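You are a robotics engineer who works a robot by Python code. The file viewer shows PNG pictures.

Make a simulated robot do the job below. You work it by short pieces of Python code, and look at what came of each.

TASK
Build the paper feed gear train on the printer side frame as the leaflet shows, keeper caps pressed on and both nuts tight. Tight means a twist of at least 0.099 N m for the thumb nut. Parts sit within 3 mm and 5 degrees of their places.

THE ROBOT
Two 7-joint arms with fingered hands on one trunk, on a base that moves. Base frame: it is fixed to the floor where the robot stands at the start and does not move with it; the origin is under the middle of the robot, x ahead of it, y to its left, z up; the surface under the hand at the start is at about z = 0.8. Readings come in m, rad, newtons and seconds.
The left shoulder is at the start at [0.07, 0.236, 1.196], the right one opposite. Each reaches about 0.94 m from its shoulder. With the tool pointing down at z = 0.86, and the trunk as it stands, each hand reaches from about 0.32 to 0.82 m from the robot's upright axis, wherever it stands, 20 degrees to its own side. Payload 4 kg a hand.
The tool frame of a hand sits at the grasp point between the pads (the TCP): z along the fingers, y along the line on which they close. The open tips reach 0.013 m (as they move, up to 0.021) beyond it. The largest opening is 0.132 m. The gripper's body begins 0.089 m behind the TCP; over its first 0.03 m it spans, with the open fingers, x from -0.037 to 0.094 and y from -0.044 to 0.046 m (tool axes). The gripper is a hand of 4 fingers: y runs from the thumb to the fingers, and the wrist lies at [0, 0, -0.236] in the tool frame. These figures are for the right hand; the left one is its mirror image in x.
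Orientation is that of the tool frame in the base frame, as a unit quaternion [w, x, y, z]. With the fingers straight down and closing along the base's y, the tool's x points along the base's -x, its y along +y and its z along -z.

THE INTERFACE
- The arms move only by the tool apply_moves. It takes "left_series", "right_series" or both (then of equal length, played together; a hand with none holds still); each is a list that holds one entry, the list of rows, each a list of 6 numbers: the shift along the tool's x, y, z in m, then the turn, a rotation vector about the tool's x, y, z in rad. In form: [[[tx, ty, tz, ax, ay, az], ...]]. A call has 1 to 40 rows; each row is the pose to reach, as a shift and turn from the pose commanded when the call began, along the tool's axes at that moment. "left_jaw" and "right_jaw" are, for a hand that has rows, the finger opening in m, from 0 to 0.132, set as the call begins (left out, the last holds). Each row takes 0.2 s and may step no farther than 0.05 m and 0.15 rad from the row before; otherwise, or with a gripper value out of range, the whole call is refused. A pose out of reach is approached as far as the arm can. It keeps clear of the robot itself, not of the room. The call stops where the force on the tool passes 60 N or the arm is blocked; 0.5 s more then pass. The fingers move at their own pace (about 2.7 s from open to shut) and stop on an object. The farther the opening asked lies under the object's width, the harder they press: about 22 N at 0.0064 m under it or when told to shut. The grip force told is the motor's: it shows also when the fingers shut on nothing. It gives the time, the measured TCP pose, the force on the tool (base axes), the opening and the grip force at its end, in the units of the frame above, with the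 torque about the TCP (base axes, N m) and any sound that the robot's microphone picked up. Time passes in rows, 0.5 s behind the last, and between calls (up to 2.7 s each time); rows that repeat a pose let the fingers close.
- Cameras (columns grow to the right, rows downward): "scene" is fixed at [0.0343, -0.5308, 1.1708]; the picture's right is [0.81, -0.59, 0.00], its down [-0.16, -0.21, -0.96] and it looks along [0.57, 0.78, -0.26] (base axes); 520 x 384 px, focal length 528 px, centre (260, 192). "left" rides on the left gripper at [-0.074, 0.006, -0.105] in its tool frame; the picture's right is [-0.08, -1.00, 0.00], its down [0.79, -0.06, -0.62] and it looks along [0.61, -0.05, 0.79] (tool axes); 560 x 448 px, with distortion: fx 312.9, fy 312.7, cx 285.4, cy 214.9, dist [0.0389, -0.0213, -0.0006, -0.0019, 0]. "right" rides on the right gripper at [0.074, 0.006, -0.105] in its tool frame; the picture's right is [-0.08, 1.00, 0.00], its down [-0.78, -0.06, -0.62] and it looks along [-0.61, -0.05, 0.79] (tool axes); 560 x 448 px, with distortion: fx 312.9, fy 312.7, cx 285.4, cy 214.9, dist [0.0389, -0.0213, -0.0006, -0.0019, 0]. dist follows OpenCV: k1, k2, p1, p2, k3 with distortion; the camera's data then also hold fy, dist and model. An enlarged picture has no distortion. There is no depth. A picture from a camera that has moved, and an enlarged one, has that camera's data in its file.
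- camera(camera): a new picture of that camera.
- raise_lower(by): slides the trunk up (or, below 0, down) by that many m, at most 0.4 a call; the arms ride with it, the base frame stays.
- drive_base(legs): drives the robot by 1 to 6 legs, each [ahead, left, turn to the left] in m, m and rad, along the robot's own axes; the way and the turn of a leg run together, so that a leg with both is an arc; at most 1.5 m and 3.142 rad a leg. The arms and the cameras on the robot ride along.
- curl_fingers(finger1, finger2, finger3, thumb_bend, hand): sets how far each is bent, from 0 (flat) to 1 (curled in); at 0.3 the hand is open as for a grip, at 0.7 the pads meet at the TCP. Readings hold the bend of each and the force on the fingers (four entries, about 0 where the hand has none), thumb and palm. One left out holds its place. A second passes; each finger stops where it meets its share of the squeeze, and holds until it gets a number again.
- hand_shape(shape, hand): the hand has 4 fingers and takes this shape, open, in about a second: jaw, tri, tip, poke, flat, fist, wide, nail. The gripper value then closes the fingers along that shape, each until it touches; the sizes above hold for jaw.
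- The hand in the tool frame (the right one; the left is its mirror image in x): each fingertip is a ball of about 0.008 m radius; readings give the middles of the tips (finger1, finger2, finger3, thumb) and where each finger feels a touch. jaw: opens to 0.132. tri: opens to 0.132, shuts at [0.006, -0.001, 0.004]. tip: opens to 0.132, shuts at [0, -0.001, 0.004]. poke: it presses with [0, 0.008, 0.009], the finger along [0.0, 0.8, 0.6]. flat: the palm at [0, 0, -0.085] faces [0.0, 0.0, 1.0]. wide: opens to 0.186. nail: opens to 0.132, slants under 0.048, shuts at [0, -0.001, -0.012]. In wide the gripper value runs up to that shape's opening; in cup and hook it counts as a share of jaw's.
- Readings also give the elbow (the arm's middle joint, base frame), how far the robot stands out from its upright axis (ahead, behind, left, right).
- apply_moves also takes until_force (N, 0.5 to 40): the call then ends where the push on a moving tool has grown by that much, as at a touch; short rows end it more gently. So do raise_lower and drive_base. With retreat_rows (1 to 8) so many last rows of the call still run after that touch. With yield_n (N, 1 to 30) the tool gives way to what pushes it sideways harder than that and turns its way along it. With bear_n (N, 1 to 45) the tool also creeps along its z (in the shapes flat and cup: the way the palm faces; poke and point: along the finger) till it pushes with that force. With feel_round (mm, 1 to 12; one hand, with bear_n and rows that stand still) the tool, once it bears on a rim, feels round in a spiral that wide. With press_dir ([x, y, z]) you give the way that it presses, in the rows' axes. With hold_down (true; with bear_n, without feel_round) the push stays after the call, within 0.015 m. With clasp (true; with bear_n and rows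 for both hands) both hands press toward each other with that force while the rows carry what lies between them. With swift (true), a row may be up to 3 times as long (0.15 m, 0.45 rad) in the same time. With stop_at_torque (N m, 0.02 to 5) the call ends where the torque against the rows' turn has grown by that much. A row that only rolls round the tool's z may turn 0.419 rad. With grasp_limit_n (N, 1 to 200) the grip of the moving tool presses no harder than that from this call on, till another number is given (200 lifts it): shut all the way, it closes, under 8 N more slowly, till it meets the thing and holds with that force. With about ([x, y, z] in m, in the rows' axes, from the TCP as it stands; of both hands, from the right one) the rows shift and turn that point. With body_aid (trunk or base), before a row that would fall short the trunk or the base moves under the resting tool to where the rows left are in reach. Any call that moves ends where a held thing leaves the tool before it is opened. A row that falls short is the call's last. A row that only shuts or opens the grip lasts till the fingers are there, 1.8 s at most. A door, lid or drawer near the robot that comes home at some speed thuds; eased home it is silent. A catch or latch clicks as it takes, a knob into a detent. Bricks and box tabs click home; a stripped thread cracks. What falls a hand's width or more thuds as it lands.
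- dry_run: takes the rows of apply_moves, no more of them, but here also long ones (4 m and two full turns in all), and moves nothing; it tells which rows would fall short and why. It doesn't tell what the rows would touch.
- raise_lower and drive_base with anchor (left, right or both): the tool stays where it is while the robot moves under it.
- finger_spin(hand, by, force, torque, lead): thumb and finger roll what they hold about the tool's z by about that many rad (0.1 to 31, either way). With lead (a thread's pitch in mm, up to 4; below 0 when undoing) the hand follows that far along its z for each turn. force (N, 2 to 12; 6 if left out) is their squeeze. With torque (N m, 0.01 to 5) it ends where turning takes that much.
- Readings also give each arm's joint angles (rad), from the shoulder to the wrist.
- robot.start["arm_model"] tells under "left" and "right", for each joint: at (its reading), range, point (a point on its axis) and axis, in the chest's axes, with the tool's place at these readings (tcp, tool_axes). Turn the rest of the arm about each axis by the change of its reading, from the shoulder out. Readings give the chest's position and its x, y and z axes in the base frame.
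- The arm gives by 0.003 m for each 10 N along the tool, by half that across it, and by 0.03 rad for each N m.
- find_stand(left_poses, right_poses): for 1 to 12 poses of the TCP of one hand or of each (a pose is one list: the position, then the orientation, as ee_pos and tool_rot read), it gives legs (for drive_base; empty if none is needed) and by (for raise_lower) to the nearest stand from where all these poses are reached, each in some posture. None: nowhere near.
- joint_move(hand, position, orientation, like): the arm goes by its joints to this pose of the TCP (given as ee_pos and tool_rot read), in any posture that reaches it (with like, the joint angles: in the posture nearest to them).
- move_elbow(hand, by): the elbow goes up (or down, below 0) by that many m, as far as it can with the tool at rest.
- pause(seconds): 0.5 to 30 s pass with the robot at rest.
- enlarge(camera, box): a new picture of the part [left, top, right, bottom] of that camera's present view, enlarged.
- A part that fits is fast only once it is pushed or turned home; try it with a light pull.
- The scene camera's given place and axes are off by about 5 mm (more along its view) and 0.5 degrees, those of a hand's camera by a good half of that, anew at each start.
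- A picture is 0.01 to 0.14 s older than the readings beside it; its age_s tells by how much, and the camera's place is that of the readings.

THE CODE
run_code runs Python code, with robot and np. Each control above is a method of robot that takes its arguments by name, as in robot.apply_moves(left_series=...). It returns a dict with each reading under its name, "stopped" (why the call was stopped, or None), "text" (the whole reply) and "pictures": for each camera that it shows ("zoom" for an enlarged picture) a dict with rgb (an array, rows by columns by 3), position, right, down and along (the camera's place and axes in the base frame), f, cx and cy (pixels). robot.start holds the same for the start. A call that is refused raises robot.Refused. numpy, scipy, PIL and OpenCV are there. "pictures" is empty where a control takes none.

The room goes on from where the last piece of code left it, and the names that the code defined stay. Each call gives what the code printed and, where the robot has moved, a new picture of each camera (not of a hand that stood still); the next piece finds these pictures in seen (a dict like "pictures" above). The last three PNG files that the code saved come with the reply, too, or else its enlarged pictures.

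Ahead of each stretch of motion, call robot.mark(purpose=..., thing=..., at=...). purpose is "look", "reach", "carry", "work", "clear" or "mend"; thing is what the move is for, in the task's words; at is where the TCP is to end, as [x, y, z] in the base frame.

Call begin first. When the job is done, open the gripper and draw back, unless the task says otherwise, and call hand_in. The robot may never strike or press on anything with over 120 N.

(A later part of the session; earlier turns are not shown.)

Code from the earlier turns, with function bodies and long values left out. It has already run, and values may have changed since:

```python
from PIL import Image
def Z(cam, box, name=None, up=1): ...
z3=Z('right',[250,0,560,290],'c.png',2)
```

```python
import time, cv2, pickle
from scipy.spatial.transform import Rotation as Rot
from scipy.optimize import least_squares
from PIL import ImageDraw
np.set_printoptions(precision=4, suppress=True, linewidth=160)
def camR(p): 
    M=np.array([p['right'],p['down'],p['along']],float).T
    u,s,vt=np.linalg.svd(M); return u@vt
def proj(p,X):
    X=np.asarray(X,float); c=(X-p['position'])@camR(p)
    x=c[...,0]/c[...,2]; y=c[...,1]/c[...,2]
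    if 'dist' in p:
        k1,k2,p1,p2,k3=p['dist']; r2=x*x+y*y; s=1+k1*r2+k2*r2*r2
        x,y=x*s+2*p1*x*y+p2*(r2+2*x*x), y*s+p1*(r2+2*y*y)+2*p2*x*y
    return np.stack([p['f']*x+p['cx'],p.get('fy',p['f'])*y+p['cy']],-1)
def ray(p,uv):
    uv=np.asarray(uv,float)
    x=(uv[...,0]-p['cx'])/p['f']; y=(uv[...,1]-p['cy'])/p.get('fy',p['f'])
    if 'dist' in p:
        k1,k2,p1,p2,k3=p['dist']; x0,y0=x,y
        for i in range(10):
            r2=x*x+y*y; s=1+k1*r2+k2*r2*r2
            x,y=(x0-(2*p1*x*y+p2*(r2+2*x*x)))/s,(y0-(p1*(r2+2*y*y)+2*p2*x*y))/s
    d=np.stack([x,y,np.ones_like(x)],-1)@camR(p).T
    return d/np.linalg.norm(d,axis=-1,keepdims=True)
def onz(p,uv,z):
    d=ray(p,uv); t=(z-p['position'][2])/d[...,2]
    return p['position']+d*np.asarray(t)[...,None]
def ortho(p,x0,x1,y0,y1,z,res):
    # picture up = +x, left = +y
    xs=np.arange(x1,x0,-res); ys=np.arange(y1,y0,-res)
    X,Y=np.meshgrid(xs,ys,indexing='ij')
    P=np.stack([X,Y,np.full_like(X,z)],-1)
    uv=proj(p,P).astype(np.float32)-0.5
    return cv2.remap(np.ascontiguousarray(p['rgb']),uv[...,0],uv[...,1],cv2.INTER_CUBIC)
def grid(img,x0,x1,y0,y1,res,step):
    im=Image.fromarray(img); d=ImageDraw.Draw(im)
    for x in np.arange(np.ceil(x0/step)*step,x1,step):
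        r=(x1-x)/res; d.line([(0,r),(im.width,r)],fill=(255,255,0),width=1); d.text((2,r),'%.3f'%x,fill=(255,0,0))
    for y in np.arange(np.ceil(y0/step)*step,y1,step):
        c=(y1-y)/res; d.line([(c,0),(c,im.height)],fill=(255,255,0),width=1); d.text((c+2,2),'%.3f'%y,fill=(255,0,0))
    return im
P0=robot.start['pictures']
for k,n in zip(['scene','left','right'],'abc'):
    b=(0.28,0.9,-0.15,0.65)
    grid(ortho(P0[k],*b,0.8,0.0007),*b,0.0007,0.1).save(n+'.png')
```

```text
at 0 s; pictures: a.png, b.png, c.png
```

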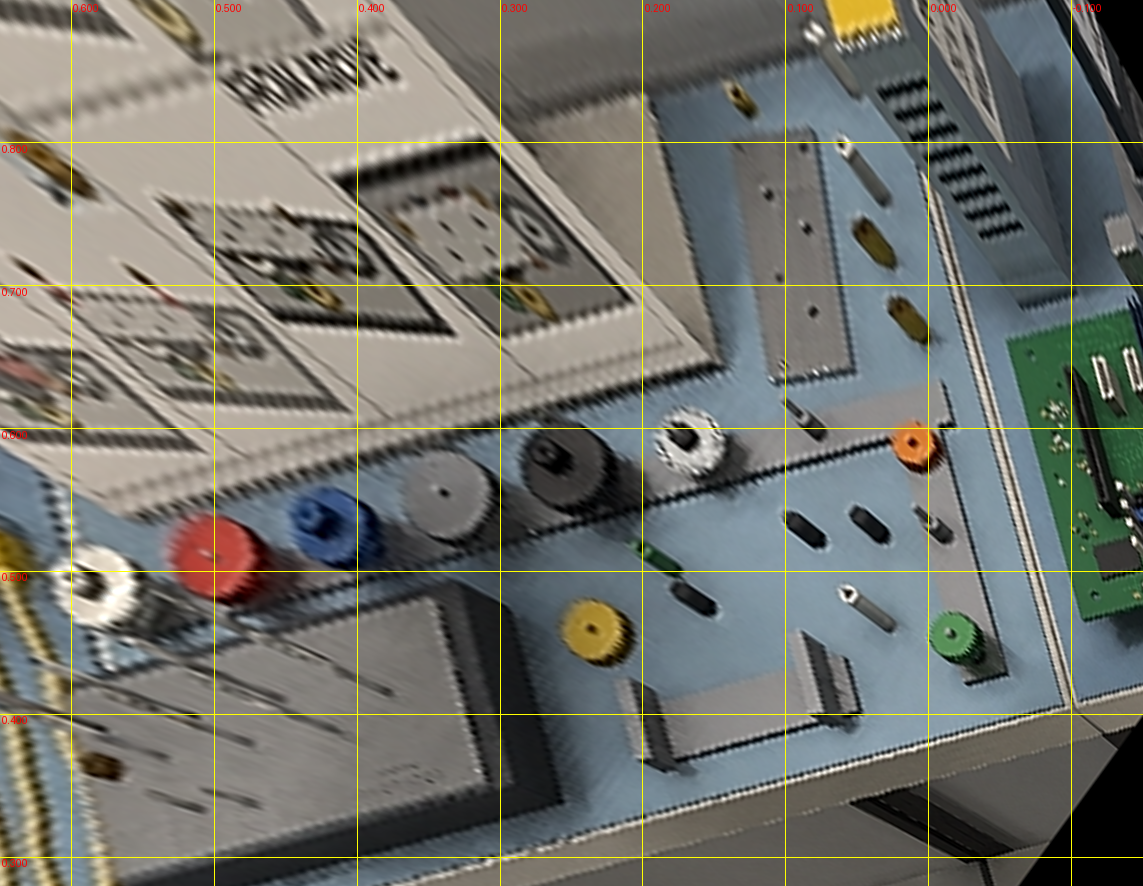

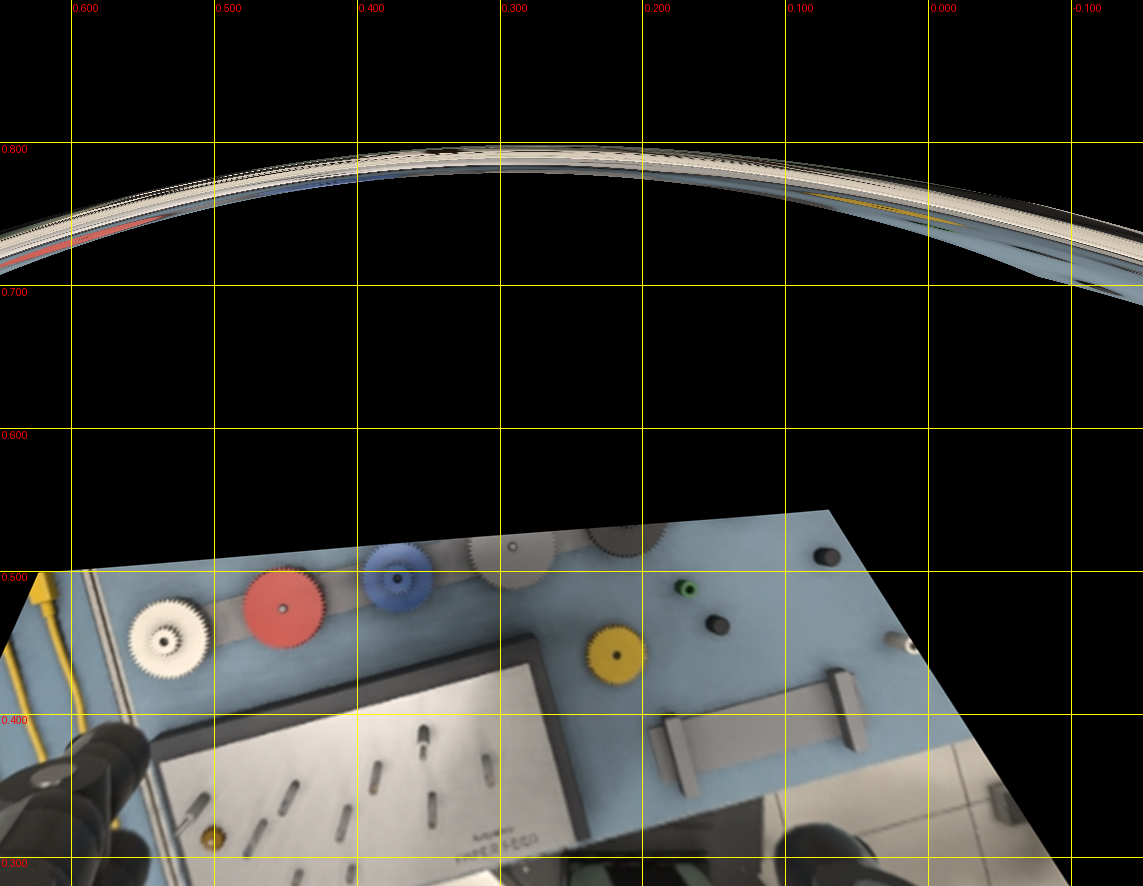

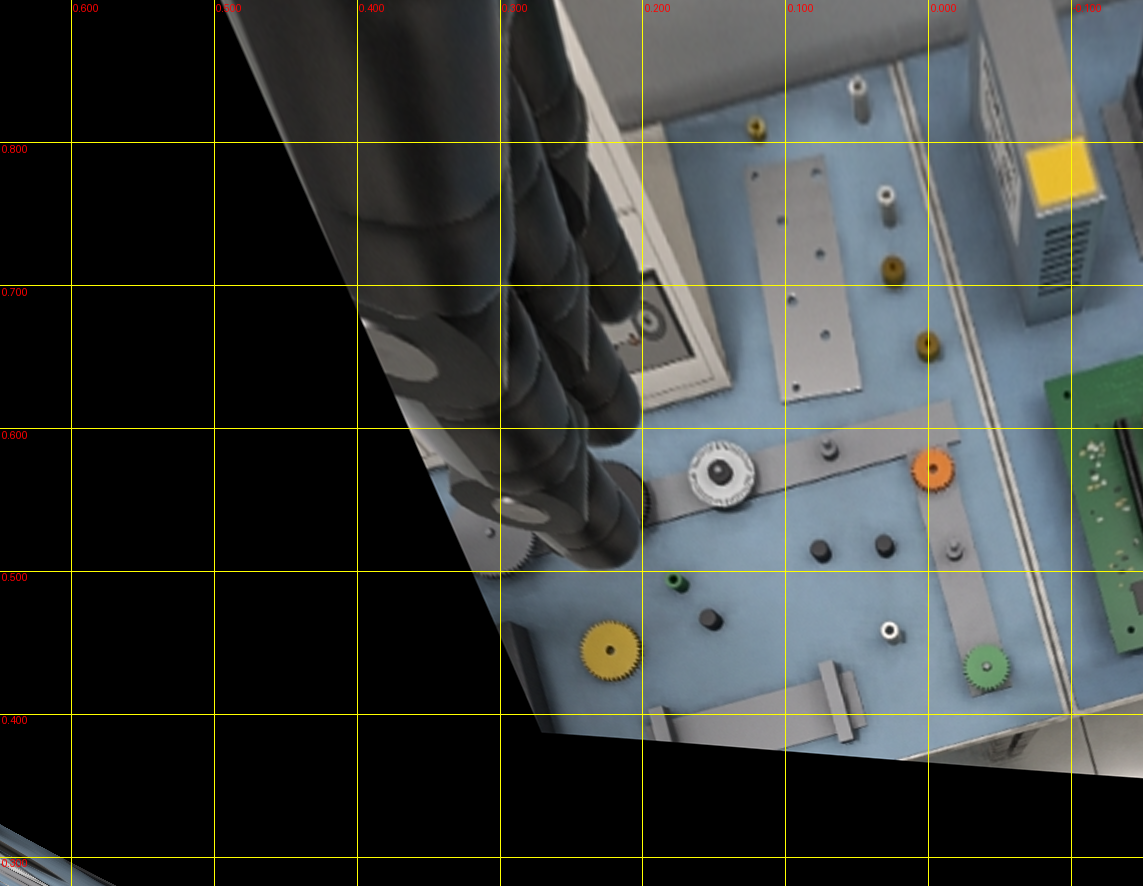

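```python
SZ={'scene':(520,384),'left':(560,448),'right':(560,448)}
BASE={k:{a:b for a,b in P0[k].items() if a in('f','fy','cx','cy','dist')} for k in P0}
def mosaic(cam,box,zoom=6):
    W,H=SZ[cam]; tw,th=W/zoom,H/zoom
    l,t,r,b=box; l=max(l,0);t=max(t,0);r=min(r,W);b=min(b,H)
    nx=max(1,int(np.ceil((r-l-tw)/(tw*0.9)))+1); ny=max(1,int(np.ceil((b-t-th)/(th*0.9)))+1)
    xs=np.linspace(l,r-tw,nx) if nx>1 else [np.clip((l+r-tw)/2,0,W-tw)]
    ys=np.linspace(t,b-th,ny) if ny>1 else [np.clip((t+b-th)/2,0,H-th)]
    tiles=[]
    for y in ys:
        for x in xs:
            bx=[int(round(x)),int(round(y)),min(W,int(round(x+tw))),min(H,int(round(y+th)))]
            tiles.append(robot.enlarge(camera=cam,box=bx)['pictures']['zoom'])
    F=BASE[cam]['f']*zoom
    x0=min(-p['cx']/p['f'] for p in tiles); x1=max((W-p['cx'])/p['f'] for p in tiles)
    y0=min(-p['cy']/p['f'] for p in tiles); y1=max((H-p['cy'])/p['f'] for p in tiles)
    w,h=int((x1-x0)*F),int((y1-y0)*F)
    acc=np.zeros((h,w,3),np.float32); wt=np.zeros((h,w),np.float32)
    yy,xx=np.mgrid[0:H,0:W]; w0=(np.minimum(np.minimum(xx,W-1-xx),np.minimum(yy,H-1-yy))).astype(np.float32)**2+1e-3
    for p in tiles:
        s=F/p['f']
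        A=np.array([[s,0,(0.5-p['cx'])*s-x0*F-0.5],[0,s,(0.5-p['cy'])*s-y0*F-0.5]])
        ww=cv2.warpAffine(w0,A,(w,h),flags=cv2.INTER_LINEAR)
        acc+=cv2.warpAffine(p['rgb'].astype(np.float32),A,(w,h),flags=cv2.INTER_CUBIC,borderMode=cv2.BORDER_REPLICATE)*ww[...,None]; wt+=ww
    rgb=np.clip(acc/np.maximum(wt,1e-6)[...,None],0,255).astype(np.uint8)
    q={k:np.array(tiles[0][k]) for k in('position','right','down','along')}
    q.update(rgb=rgb,f=F,cx=-x0*F,cy=-y0*F,cam=cam)
    q['spread']=np.ptp([p['position'] for p in tiles],axis=0)
    return q
t0=time.time()
S0=mosaic('scene',[30,185,435,350]); print(time.time()-t0,S0['rgb'].shape,S0['spread'])
L0=mosaic('left',[70,0,560,225]); print(time.time()-t0,L0['rgb'].shape,L0['spread'])
R0=mosaic('right',[255,0,560,290]); print(time.time()-t0,R0['rgb'].shape,R0['spread'])
def crop(p,X,half,name=None,up=1,gain=1,step=50):
    u,v=proj(p,X) if len(X)==3 else X
    hw,hh=(half,half) if np.isscalar(half) else half
    l,t=int(u-hw),int(v-hh)
    im=Image.fromarray(np.clip(p['rgb']*float(gain),0,255).astype(np.uint8)).crop((l,t,l+2*hw,t+2*hh)).resize((int(2*hw*up),int(2*hh*up)),Image.BICUBIC)
    d=ImageDraw.Draw(im)
    if step:
        for x in range((l//step+1)*step,l+2*hw,step): d.line([((x-l)*up,0),((x-l)*up,8)],fill=(255,255,0)); d.text(((x-l)*up+2,8),str(x),fill=(255,255,0))
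        for y in range((t//step+1)*step,t+2*hh,step): d.line([(0,(y-t)*up),(8,(y-t)*up)],fill=(255,255,0)); d.text((10,(y-t)*up-5),str(y),fill=(255,255,0))
    im.info['o']=(l,t,up)
    if name: im.save(name)
    return im
print(crop(S0,[0.345,0.41,0.83],(260,150),'a.png',2.4,1.3).info)
print(crop(L0,[0.34,0.41,0.82],(560,290),'b.png',1.2).info)
```

```text
8.357154130935669 (991, 2429, 3) [0. 0. 0.]
22.43873929977417 (1335, 2914, 3) [0. 0. 0.]
33.27869725227356 (1725, 1820, 3) [0. 0. 0.]
{'o': (159, 143, 2.4)}
{'o': (348, 697, 1.2)}
at 0 s; pictures: a.png, b.png
```

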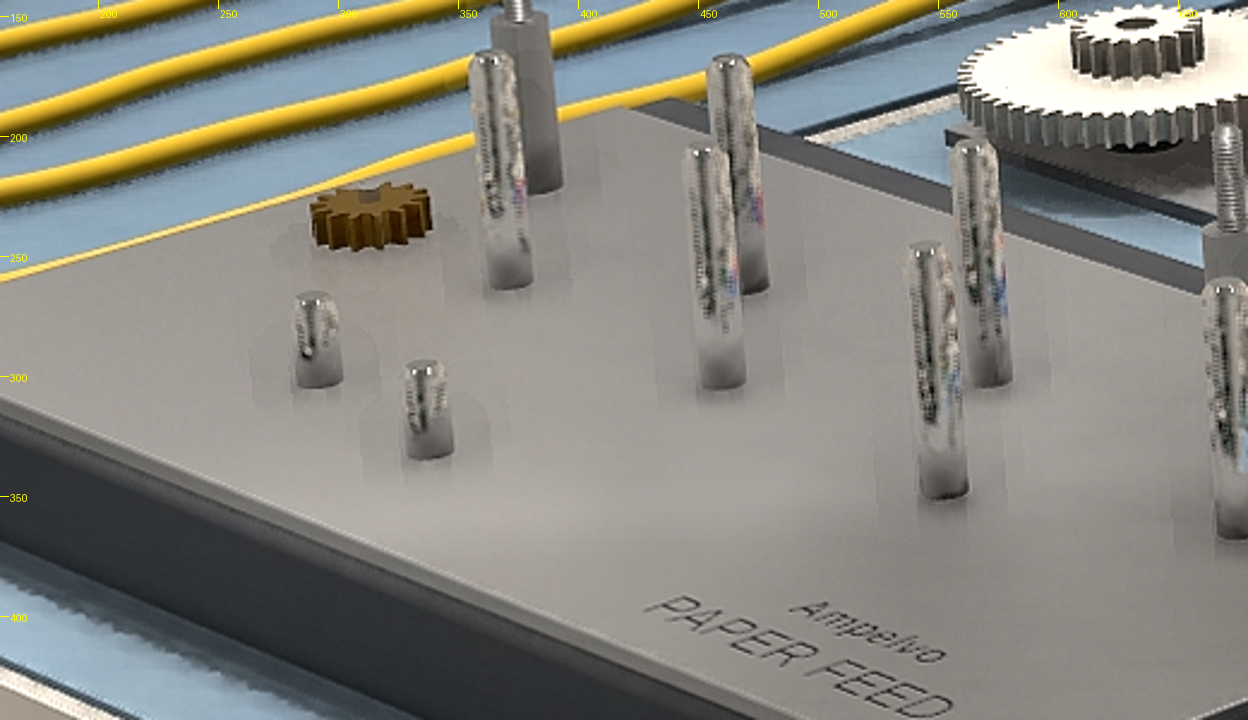

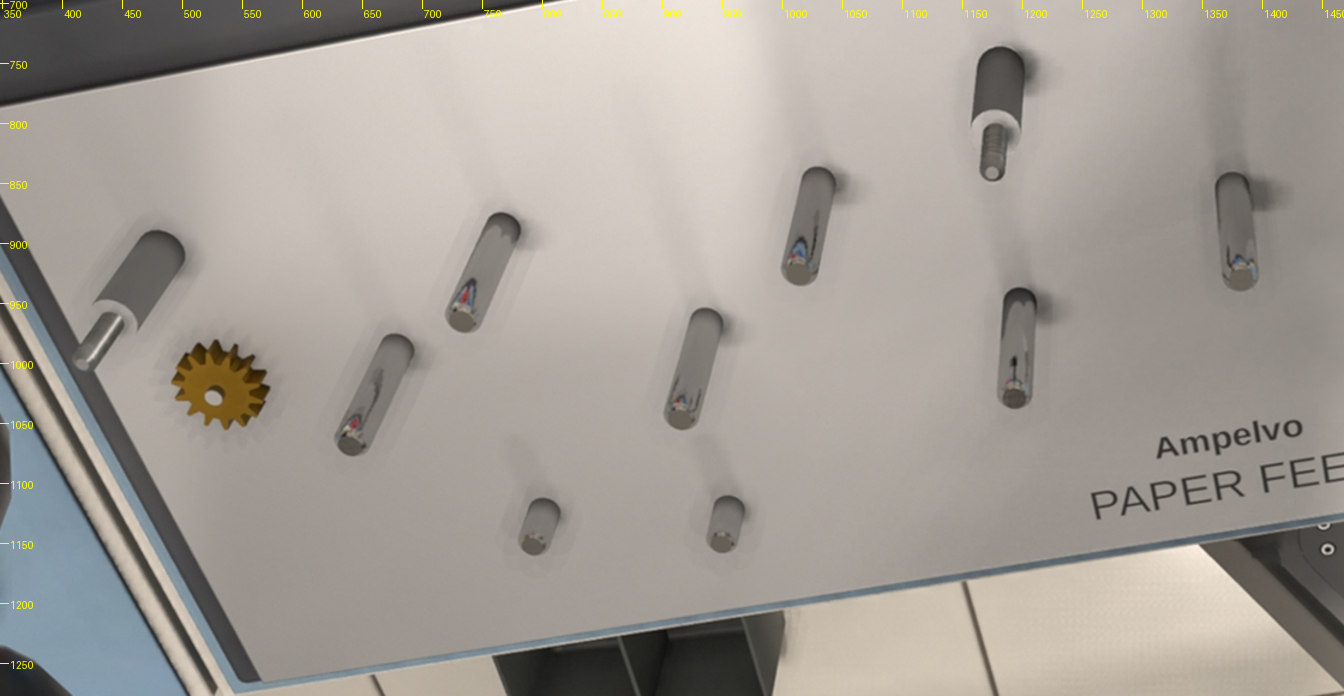

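```python
print(crop(S0,(640,300),(620,280),'a.png',1.2,1.3).info)
print(crop(S0,(1350,560),(480,330),'b.png',1.5,1.3).info)
print(crop(S0,(1950,560),(460,380),'c.png',1.4,1.3).info)
```

```text
{'o': (20, 20, 1.2)}
{'o': (870, 230, 1.5)}
{'o': (1490, 180, 1.4)}
at 0 s; pictures: a.png, b.png, c.png
```

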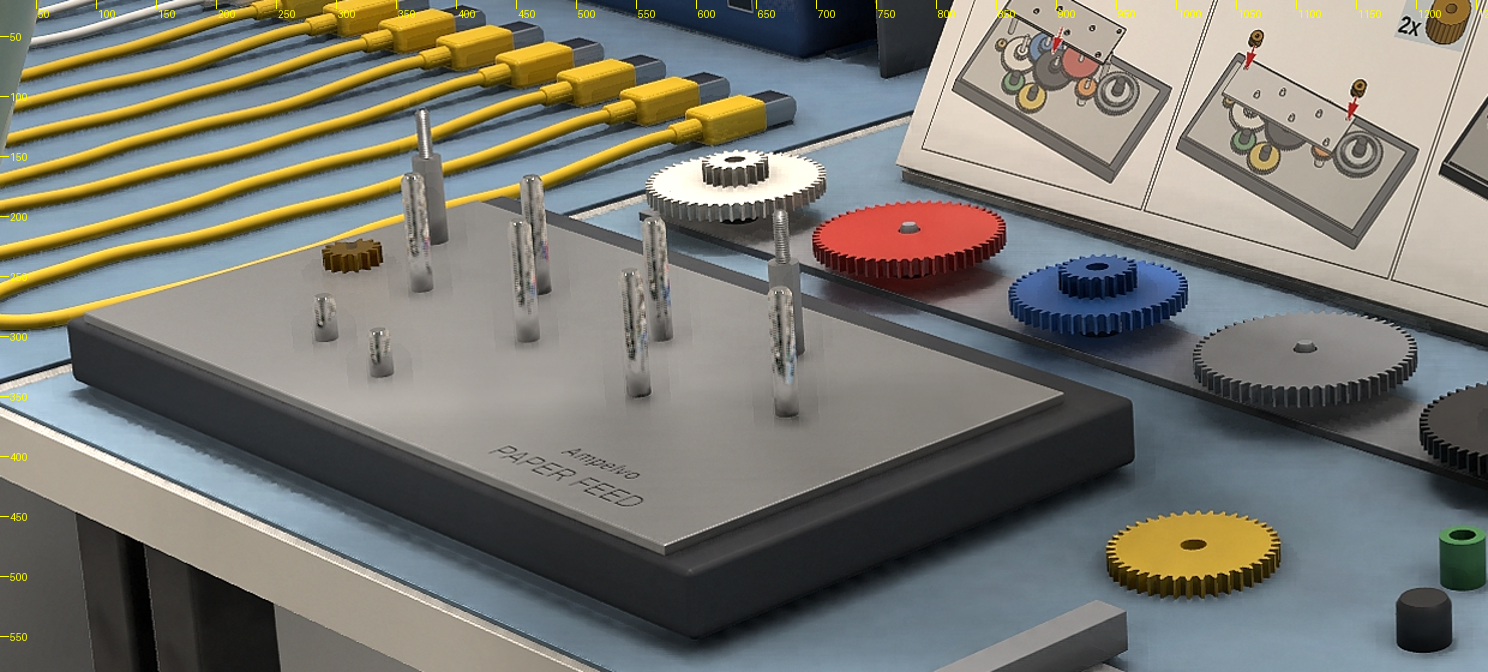

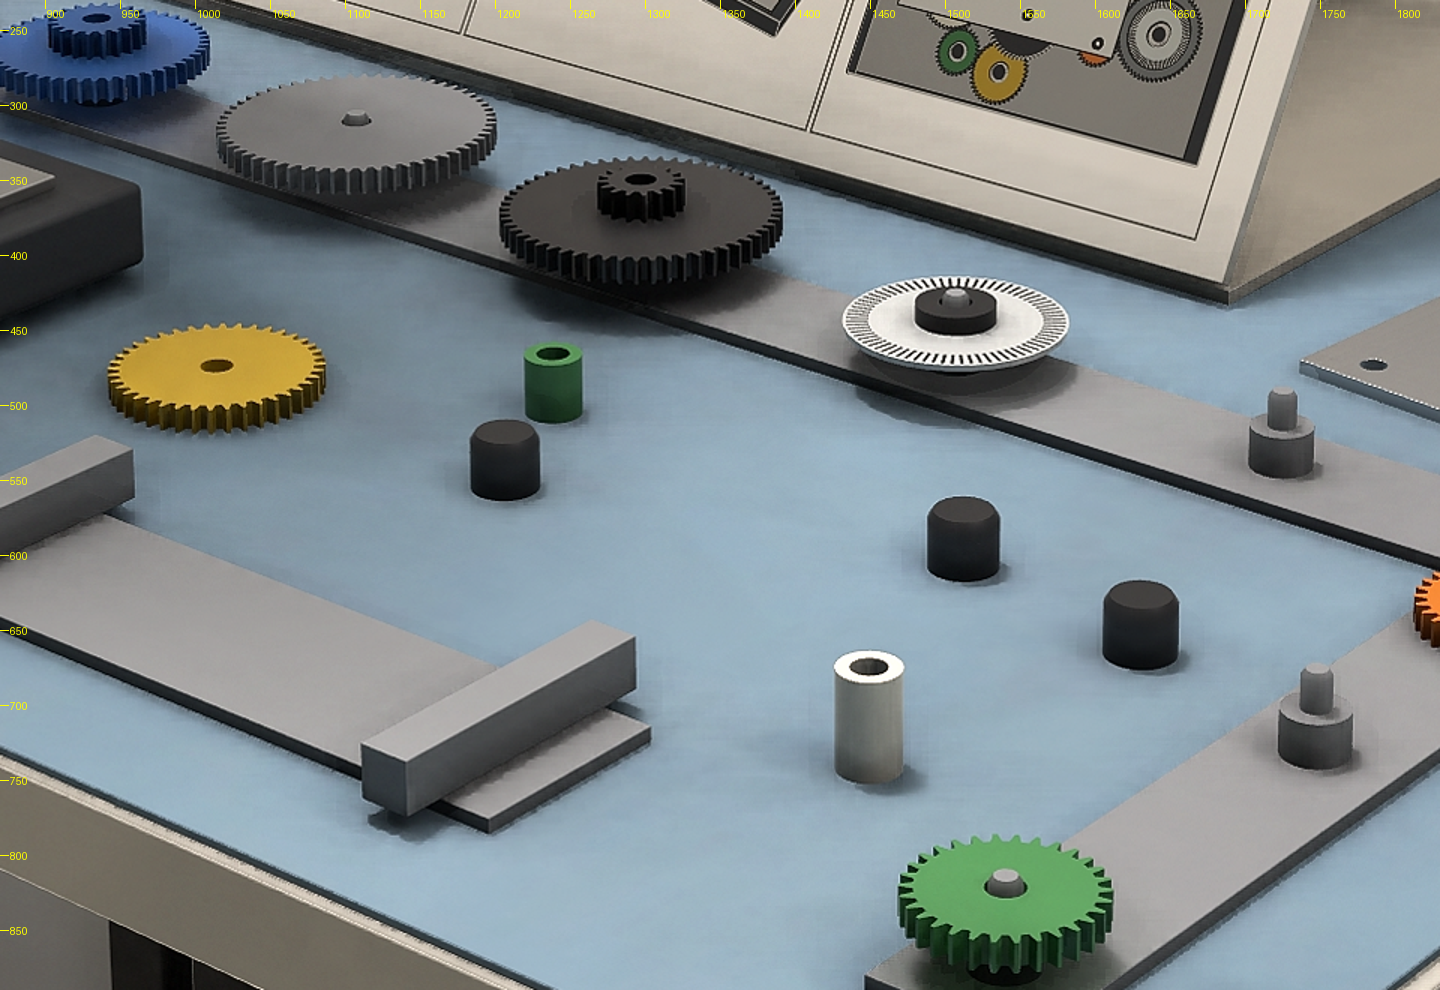

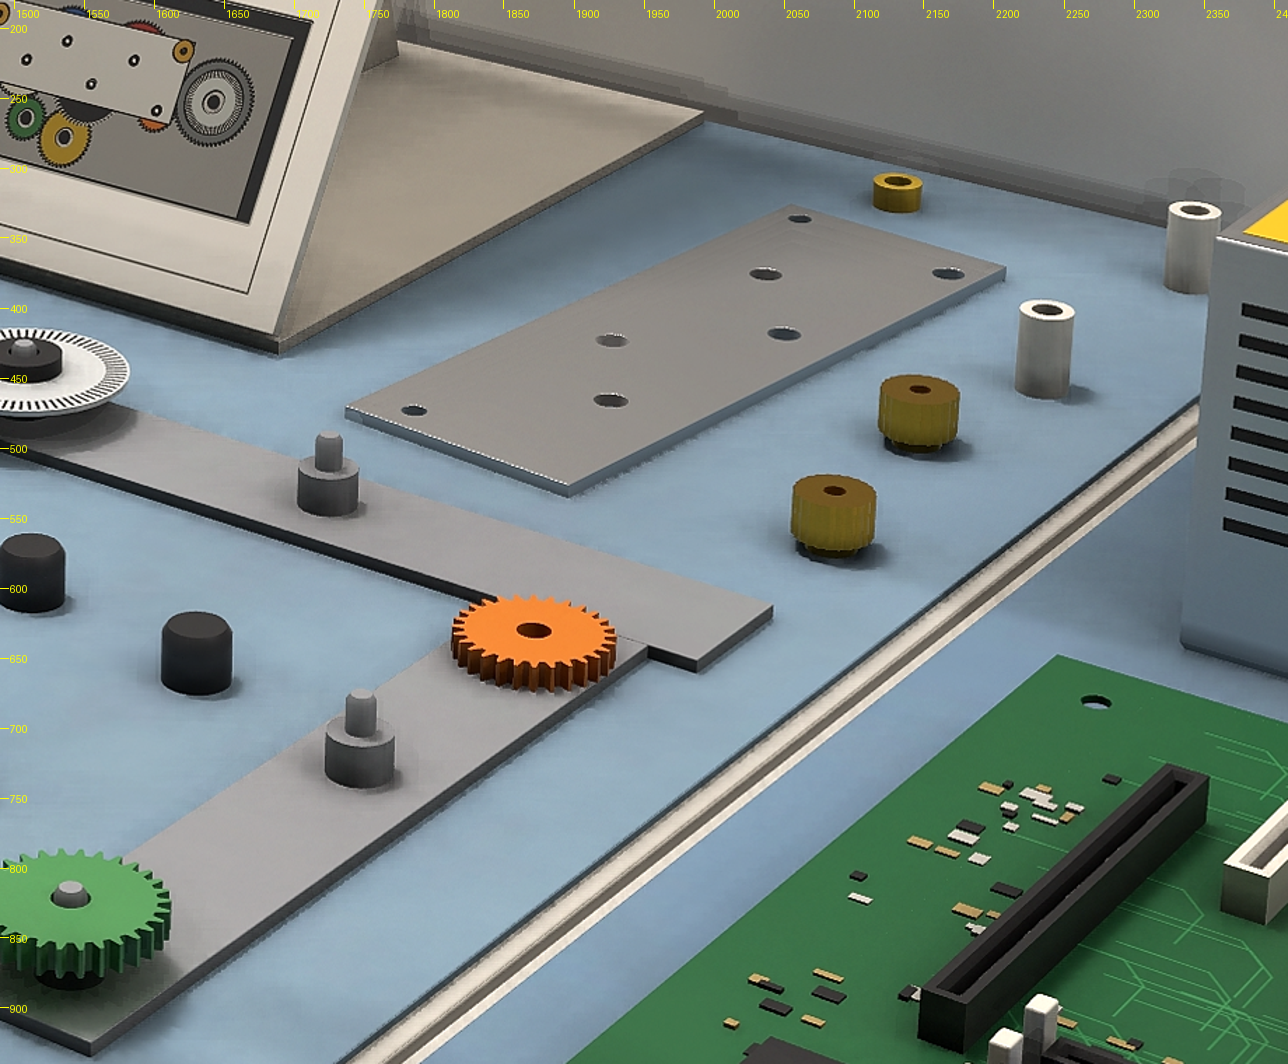

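```python
print(crop(L0,(800,400),(760,400),'a.png',1.0).info)
print(crop(L0,(2170,600),(740,600),'b.png',1.0).info)
print(crop(R0,(910,860),(900,860),'c.png',0.85).info)
```

```text
{'o': (40, 0, 1.0)}
{'o': (1430, 0, 1.0)}
{'o': (10, 0, 0.85)}
at 0 s; pictures: a.png, b.png, c.png
```

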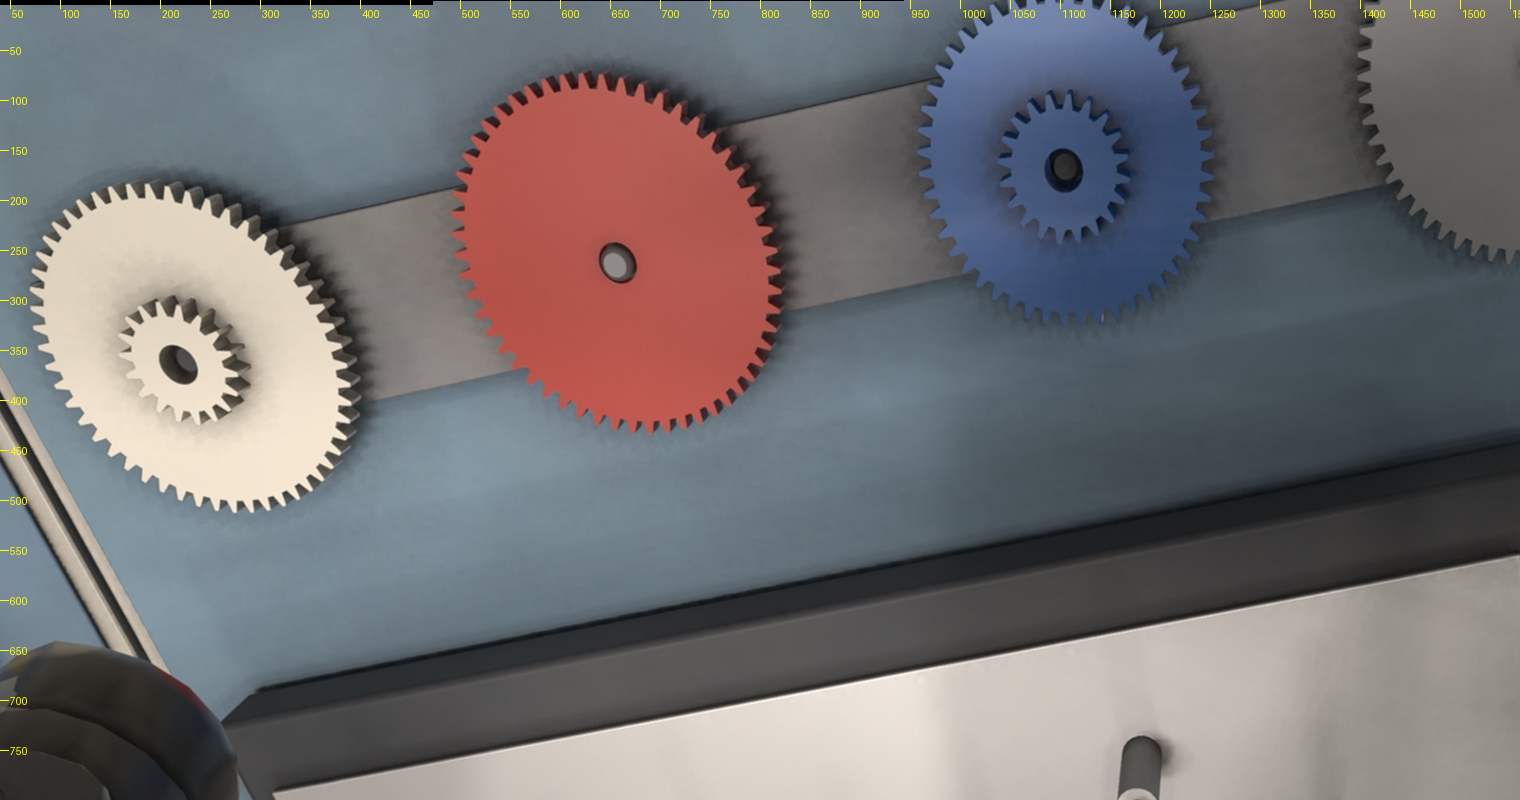

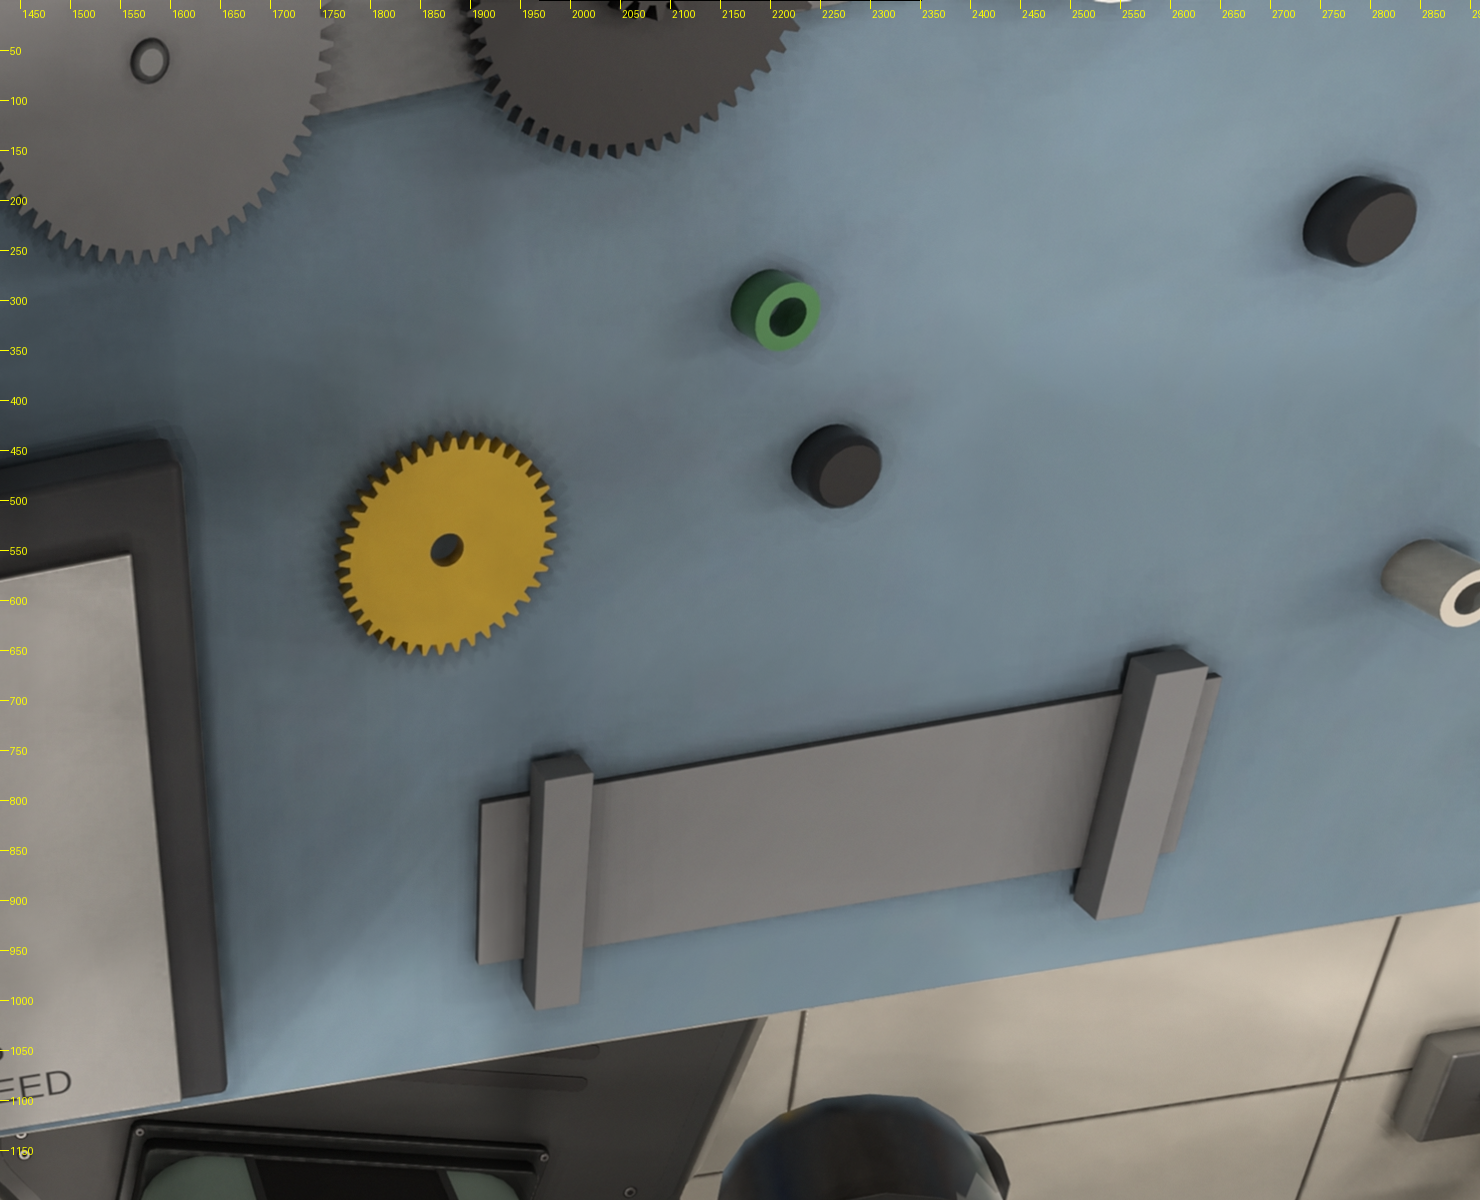

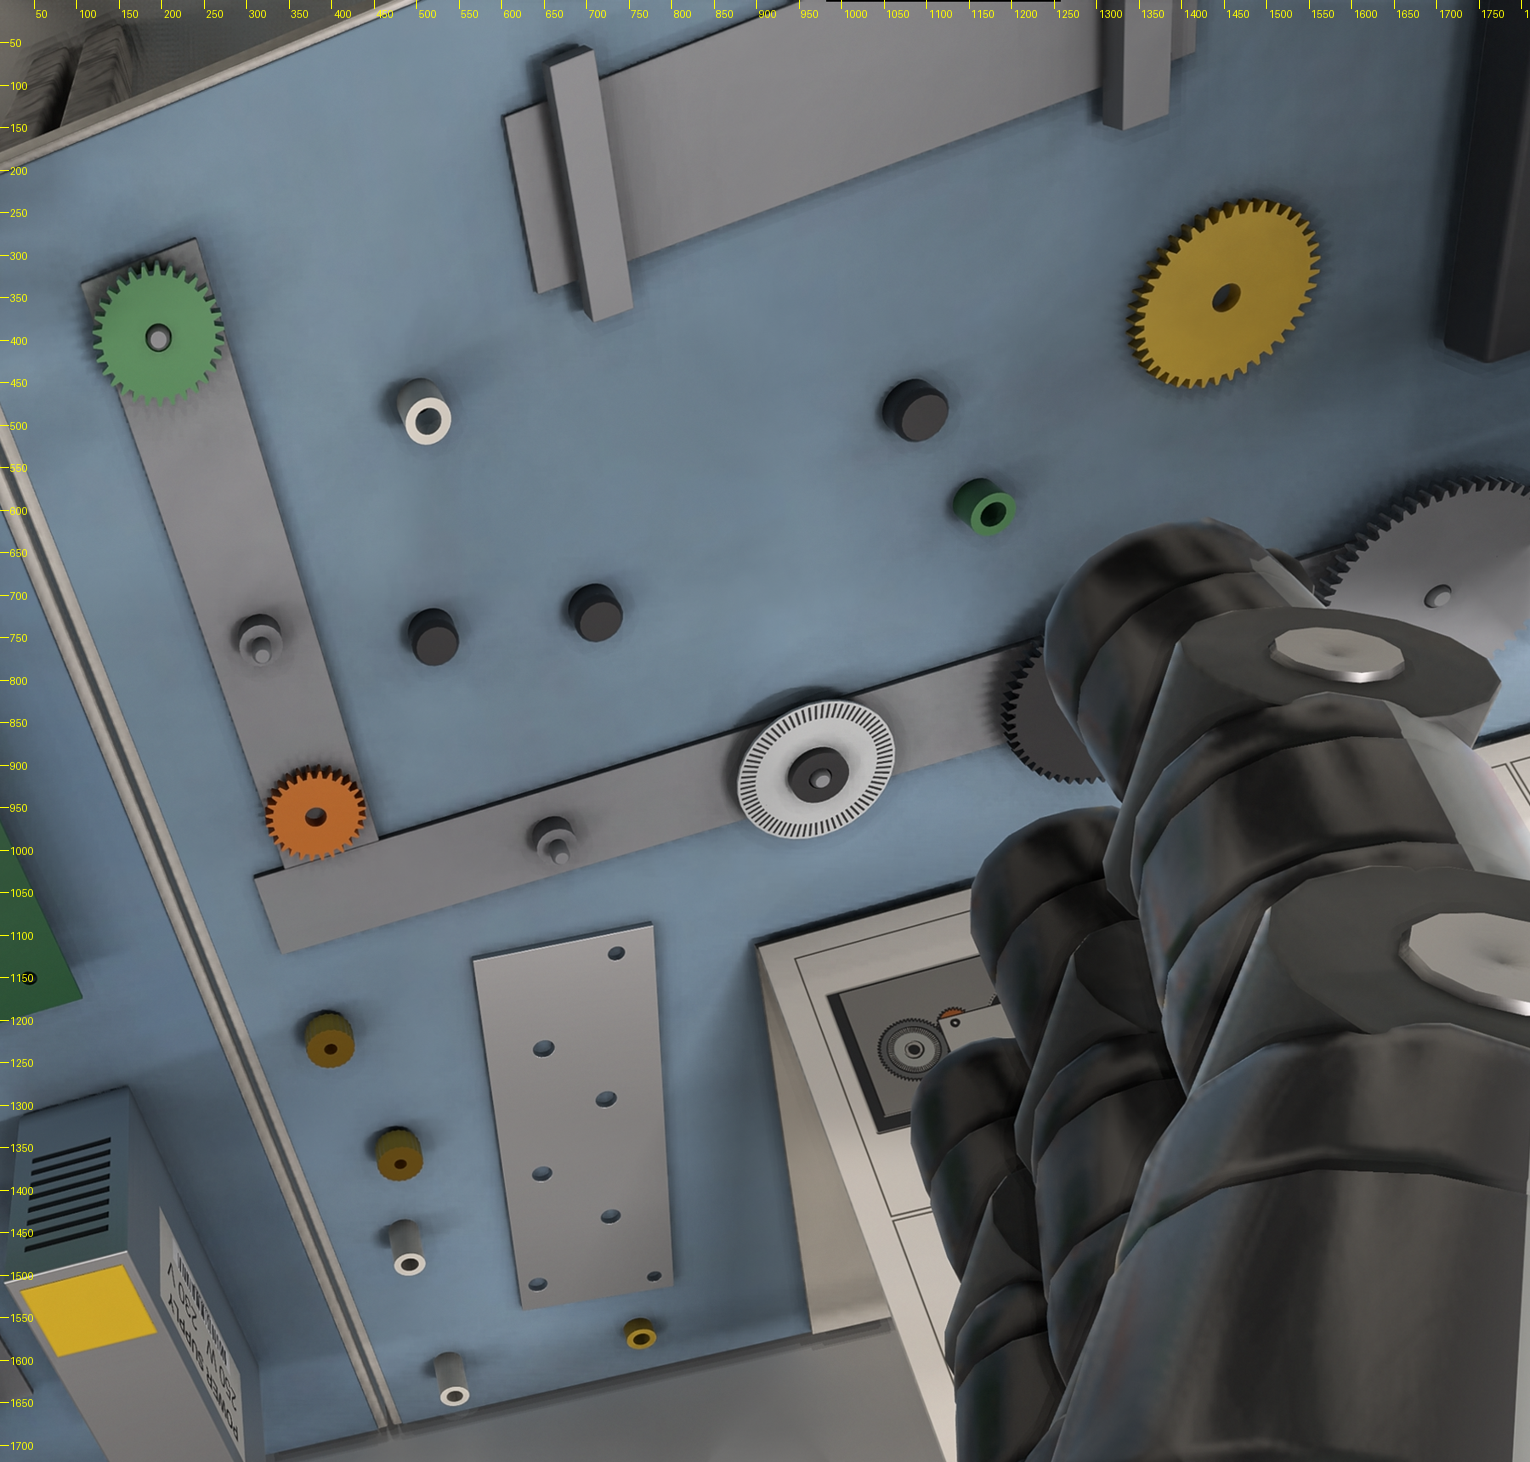

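```python
OBS=[]   # (picname, pointname, u, v)
PICS={'S0':S0,'L0':L0,'R0':R0}
def add(pn,o,d):
    l,t,up=o
    for k,(u,v) in d.items(): OBS.append((pn,k,l+u/up,t+v/up))
add('S0',(159,143,2.4),dict(pG=(314,296),pY=(425,364),pW=(491,54),pB=(728,58),pK=(704,146),pR=(973,143),pO=(928,245),pE=(1225,283),
   bG=(319,380),bY=(429,451),bW=(510,280),bB=(746,286),bK=(722,381),bR=(989,378),bO=(944,491),bE=(1237,531)))
add('L0',(348,697,1.2),dict(pG=(534,545),pY=(722,543),pW=(351,444),pB=(463,321),pK=(682,419),pR=(799,274),pO=(1014,398),pE=(1241,280),p1=(82,362),p2=(991,173),
   bG=(544,513),bY=(729,511),bW=(396,350),bB=(503,228),bK=(706,324),bR=(818,183),bO=(1020,304),bE=(1232,188),s1=(114,316),s2=(996,131),mot=(214,397),fNL=(262,682)))
add('S0',(20,20,1.2),dict(p1=(423,111),p2=(780,210),s1=(427,157),s2=(783,262),gW=(735,159.5),rR=(909.5,224),gB=(1097.5,266.5),rE=(1305,343),gY=(1193.5,544.5),fFR=(1063,393),fNR=(665,547),fNL=(84,318),fFL=(452,202),mot=(352,241)))
add('S0',(870,230,1.5),dict(gK=(641,179.5),sG=(553,353.5),c1=(504.5,428),c2=(963.5,506),c3=(1140,590),sW1=(868.5,666.5),rN=(955,293),rG=(1006,875),r1=(1282,391),r2=(1317,668),
   tA=(97,435),tB=(133,450),tC=(592,620),tD=(636,637),tE=(362,743),tF=(409,760),tG=(651,727),tH=(489,819)))
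add('S0',(1490,180,1.4),dict(gO=(534,630.5),n1=(834.5,491),n2=(920,389.5),sW2=(1047.5,310),sW3=(1194.5,210),sY=(898,181),h1=(414,410.5),hW=(610.5,400.5),hB=(612,340),hK=(784,333.5),hR=(765.5,274),hO=(948,273.5),h2=(799.5,218.5),
   qA=(345,406),qB=(569,485),qC=(1006,266),qD=(790,205),kA=(773,605),kB=(697,660)))
add('L0',(40,0,1.0),dict(gW=(178.5,364.5),rR=(615,265),gB=(1063.5,170),fFL=(273,793)))
add('L0',(1430,0,1.0),dict(rE=(151,62),gY=(447,549.5),sG=(787.5,317),c1=(848,475),c2=(1381,228),fFR=(131,555),fNR=(181,1100),tA=(545,780),tB=(593,773),tC=(1157,674),tD=(1208,666),tE=(1096,919),tF=(1143,912),tG=(1221,677)))
add('R0',(10,0,0.85),dict(rG=(158.5,339.5),sW1=(428,421),c1=(923,416),sG=(993,514),gY=(1226,297.5),c2=(601,620),c3=(436,645),r2=(262.5,656),r1=(562,857.5),rN=(823,781),gO=(316,817),rE=(1442,598),
   n1=(330.5,1049),n2=(400.5,1164),sW2=(409.5,1264.5),sW3=(454.5,1396),sY=(641,1338),h1=(616,953.5),hW=(543.5,1048),hB=(606,1099),hK=(542,1173.5),hR=(610.5,1216.5),hO=(537.5,1284),h2=(654,1276),
   qA=(653,925),qB=(473,961),qC=(523,1310),qD=(674,1285),kA=(283,954),kB=(254,879),tA=(1169,118),tB=(1123,130),tC=(633,308),tD=(595,322),tE=(594,52),tF=(550,67),tG=(537,293),tH=(505,117)))
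ZG={'pin':['pW','pB','pK','pR','pO','pE'],'pins':['pG','pY'],'frame':['bG','bY','bW','bB','bK','bR','bO','bE','fFR','fNR','fNL','fFL'],'stud':['p1','p2'],'sh':['s1','s2'],
    'peg':['rR','rE','rN','rG','r1','r2'],'cap':['c1','c2','c3'],'sw':['sW1','sW2','sW3'],'nut':['n1','n2'],'plate':['h1','hW','hB','hK','hR','hO','h2','qA','qB','qC','qD'],
    'rest':['tA','tB','tC','tD','tE','tF'],'strip':['kA','kB','tG','tH'],'comp':['gW','gB','gK']}
def corr(p,d):
    # d: 6-vector in camera axes (shift, turn)
    R=camR(p); R2=R@Rot.from_rotvec(d[3:]).as_matrix()
    q=dict(p); q['position']=p['position']+R@d[:3]; q['right'],q['down'],q['along']=R2.T; return q
def solve0():
    names=sorted({o[1] for o in OBS}); X0=[]
    for n in names:
        o=[o for o in OBS if o[1]==n][-1]; X0.append(onz(PICS[o[0]],o[2:],0.815))
    cams=['S0','L0','R0']; sig={'S0':[.004,.004,.008,.008,.008,.008],'L0':[.003]*3+[.005]*3,'R0':[.003]*3+[.005]*3}
    def res(x,show=False):
        D=x[:18].reshape(3,6); X=dict(zip(names,x[18:].reshape(-1,3))); r=[]
        C={c:corr(PICS[c],D[i]) for i,c in enumerate(cams)}
        for c in cams:
            oo=[o for o in OBS if o[0]==c]
            e=proj(C[c],np.array([X[o[1]] for o in oo]))-np.array([o[2:] for o in oo]); r+=list(e.ravel()/0.8)
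            if show: print(c,'rms',np.sqrt((e**2).mean()),[(o[1],a.round(1)) for o,a in zip(oo,e) if abs(a).max()>1.8])
        for i,c in enumerate(cams): r+=list(D[i]/sig[c])
        for g in ZG.values():
            z=np.array([X[n][2] for n in g]); r+=list((z-z.mean())/0.0001)
        for k in 'GYWBKROE': r+=list((X['p'+k]-X['b'+k])[:2]/0.0001)
        for k in '12': r+=list((X['p'+k]-X['s'+k])[:2]/0.0001)
        return np.array(r)
    s=least_squares(res,np.r_[np.zeros(18),np.ravel(X0)],loss='soft_l1',x_scale=0.001)
    res(s.x,True)
    return s.x[:18].reshape(3,6),dict(zip(names,s.x[18:].reshape(-1,3)))
D0,X0=solve0()
print(D0)
for n,v in X0.items(): print(n,v)
```

```text
S0 rms 1.8862090062438992 [('fNR', array([ 0.6, -2.9])), ('fNL', array([ 0.6, -5.9])), ('fFL', array([20.1, -1.9]))]
L0 rms 0.5621379333217211 []
R0 rms 0.6634573302384456 [('c1', array([3.2, 2.1])), ('tA', array([-0.3, -3.1]))]
[[-0.001  -0.0003  0.0019 -0.0041 -0.0047  0.0011]
 [ 0.0004 -0.0005 -0.0016 -0.0025  0.0031  0.0011]
 [-0.0004 -0.0015  0.0001 -0.0048  0.0004  0.0001]]
bB [0.3646 0.4357 0.8253]
bE [0.3815 0.3112 0.8253]
bG [0.3061 0.4332 0.8254]
bK [0.3486 0.4013 0.8254]
bO [0.3569 0.3462 0.8253]
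bR [0.3772 0.3816 0.8254]
bW [0.3394 0.4568 0.8254]
bY [0.3092 0.3985 0.8254]
c1 [0.4648 0.1494 0.8126]
c2 [0.5119 0.0736 0.8127]
c3 [0.5152 0.0293 0.8127]
fFL [0.3783 0.5244 0.8253]
fFR [0.4438 0.2834 0.8253]
fNL [0.2603 0.4927 0.8253]
fNR [0.3257 0.2515 0.8252]
gB [0.4991 0.3693 0.8233]
gK [0.5408 0.2158 0.8233]
gO [ 0.5677 -0.0038  0.8092]
gW [0.4575 0.5228 0.8233]
gY [0.4439 0.2187 0.8063]
h1 [0.6268 0.0913 0.8044]
h2 [0.7744 0.1205 0.8044]
hB [0.6868 0.0941 0.8044]
hK [0.7194 0.0748 0.8044]
hO [0.7752 0.0773 0.8044]
hR [0.7423 0.1012 0.8044]
hW [0.6631 0.0711 0.8044]
kA [ 0.6192 -0.0146  0.804 ]
kB [ 0.5907 -0.0226  0.804 ]
mot [0.331  0.4883 0.8321]
n1 [ 0.6512 -0.0004  0.8133]
n2 [0.703  0.0234 0.8132]
p1 [0.3562 0.4951 0.8641]
p2 [0.3999 0.3516 0.8641]
pB [0.3646 0.4356 0.8579]
pE [0.3815 0.3112 0.8579]
pG [0.3062 0.4331 0.8368]
pK [0.3487 0.4013 0.8579]
pO [0.357  0.3462 0.8579]
pR [0.3772 0.3815 0.8579]
pW [0.3395 0.4567 0.8579]
pY [0.3093 0.3985 0.8369]
qA [0.6169 0.1017 0.8043]
qB [0.6262 0.0459 0.8043]
qC [0.7891 0.0728 0.8044]
qD [0.7798 0.1285 0.8043]
r1 [0.5811 0.0675 0.8191]
r2 [ 0.5119 -0.0183  0.8191]
rE [0.5199 0.2925 0.8191]
rG [ 0.4303 -0.0405  0.8191]
rN [0.5617 0.1395 0.8191]
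rR [0.4783 0.446  0.8191]
s1 [0.3562 0.4951 0.8497]
s2 [0.3999 0.3516 0.8497]
sG [0.4903 0.1717 0.8134]
sW1 [0.454  0.0243 0.8193]
sW2 [0.746  0.0267 0.8193]
sW3 [0.819  0.0458 0.8193]
sY [0.8049 0.1183 0.8075]
tA [0.4023 0.1885 0.8141]
tB [0.4044 0.179  0.8141]
tC [0.4332 0.0732 0.8141]
tD [0.4356 0.0641 0.8141]
tE [0.3801 0.0589 0.8141]
tF [0.3824 0.0495 0.8141]
tG [0.4304 0.0522 0.804 ]
tH [0.3926 0.0421 0.804 ]
at 0 s; pictures: none, as the robot has not moved
```

```python
z1=Z('scene',[120,0,340,130],'a.png',2)
z2=Z('scene',[0,230,260,384],'b.png',2)
z3=Z('left',[180,150,560,448],'c.png',2)
```

```text
at 0 s; pictures: a.png, b.png, c.png
```

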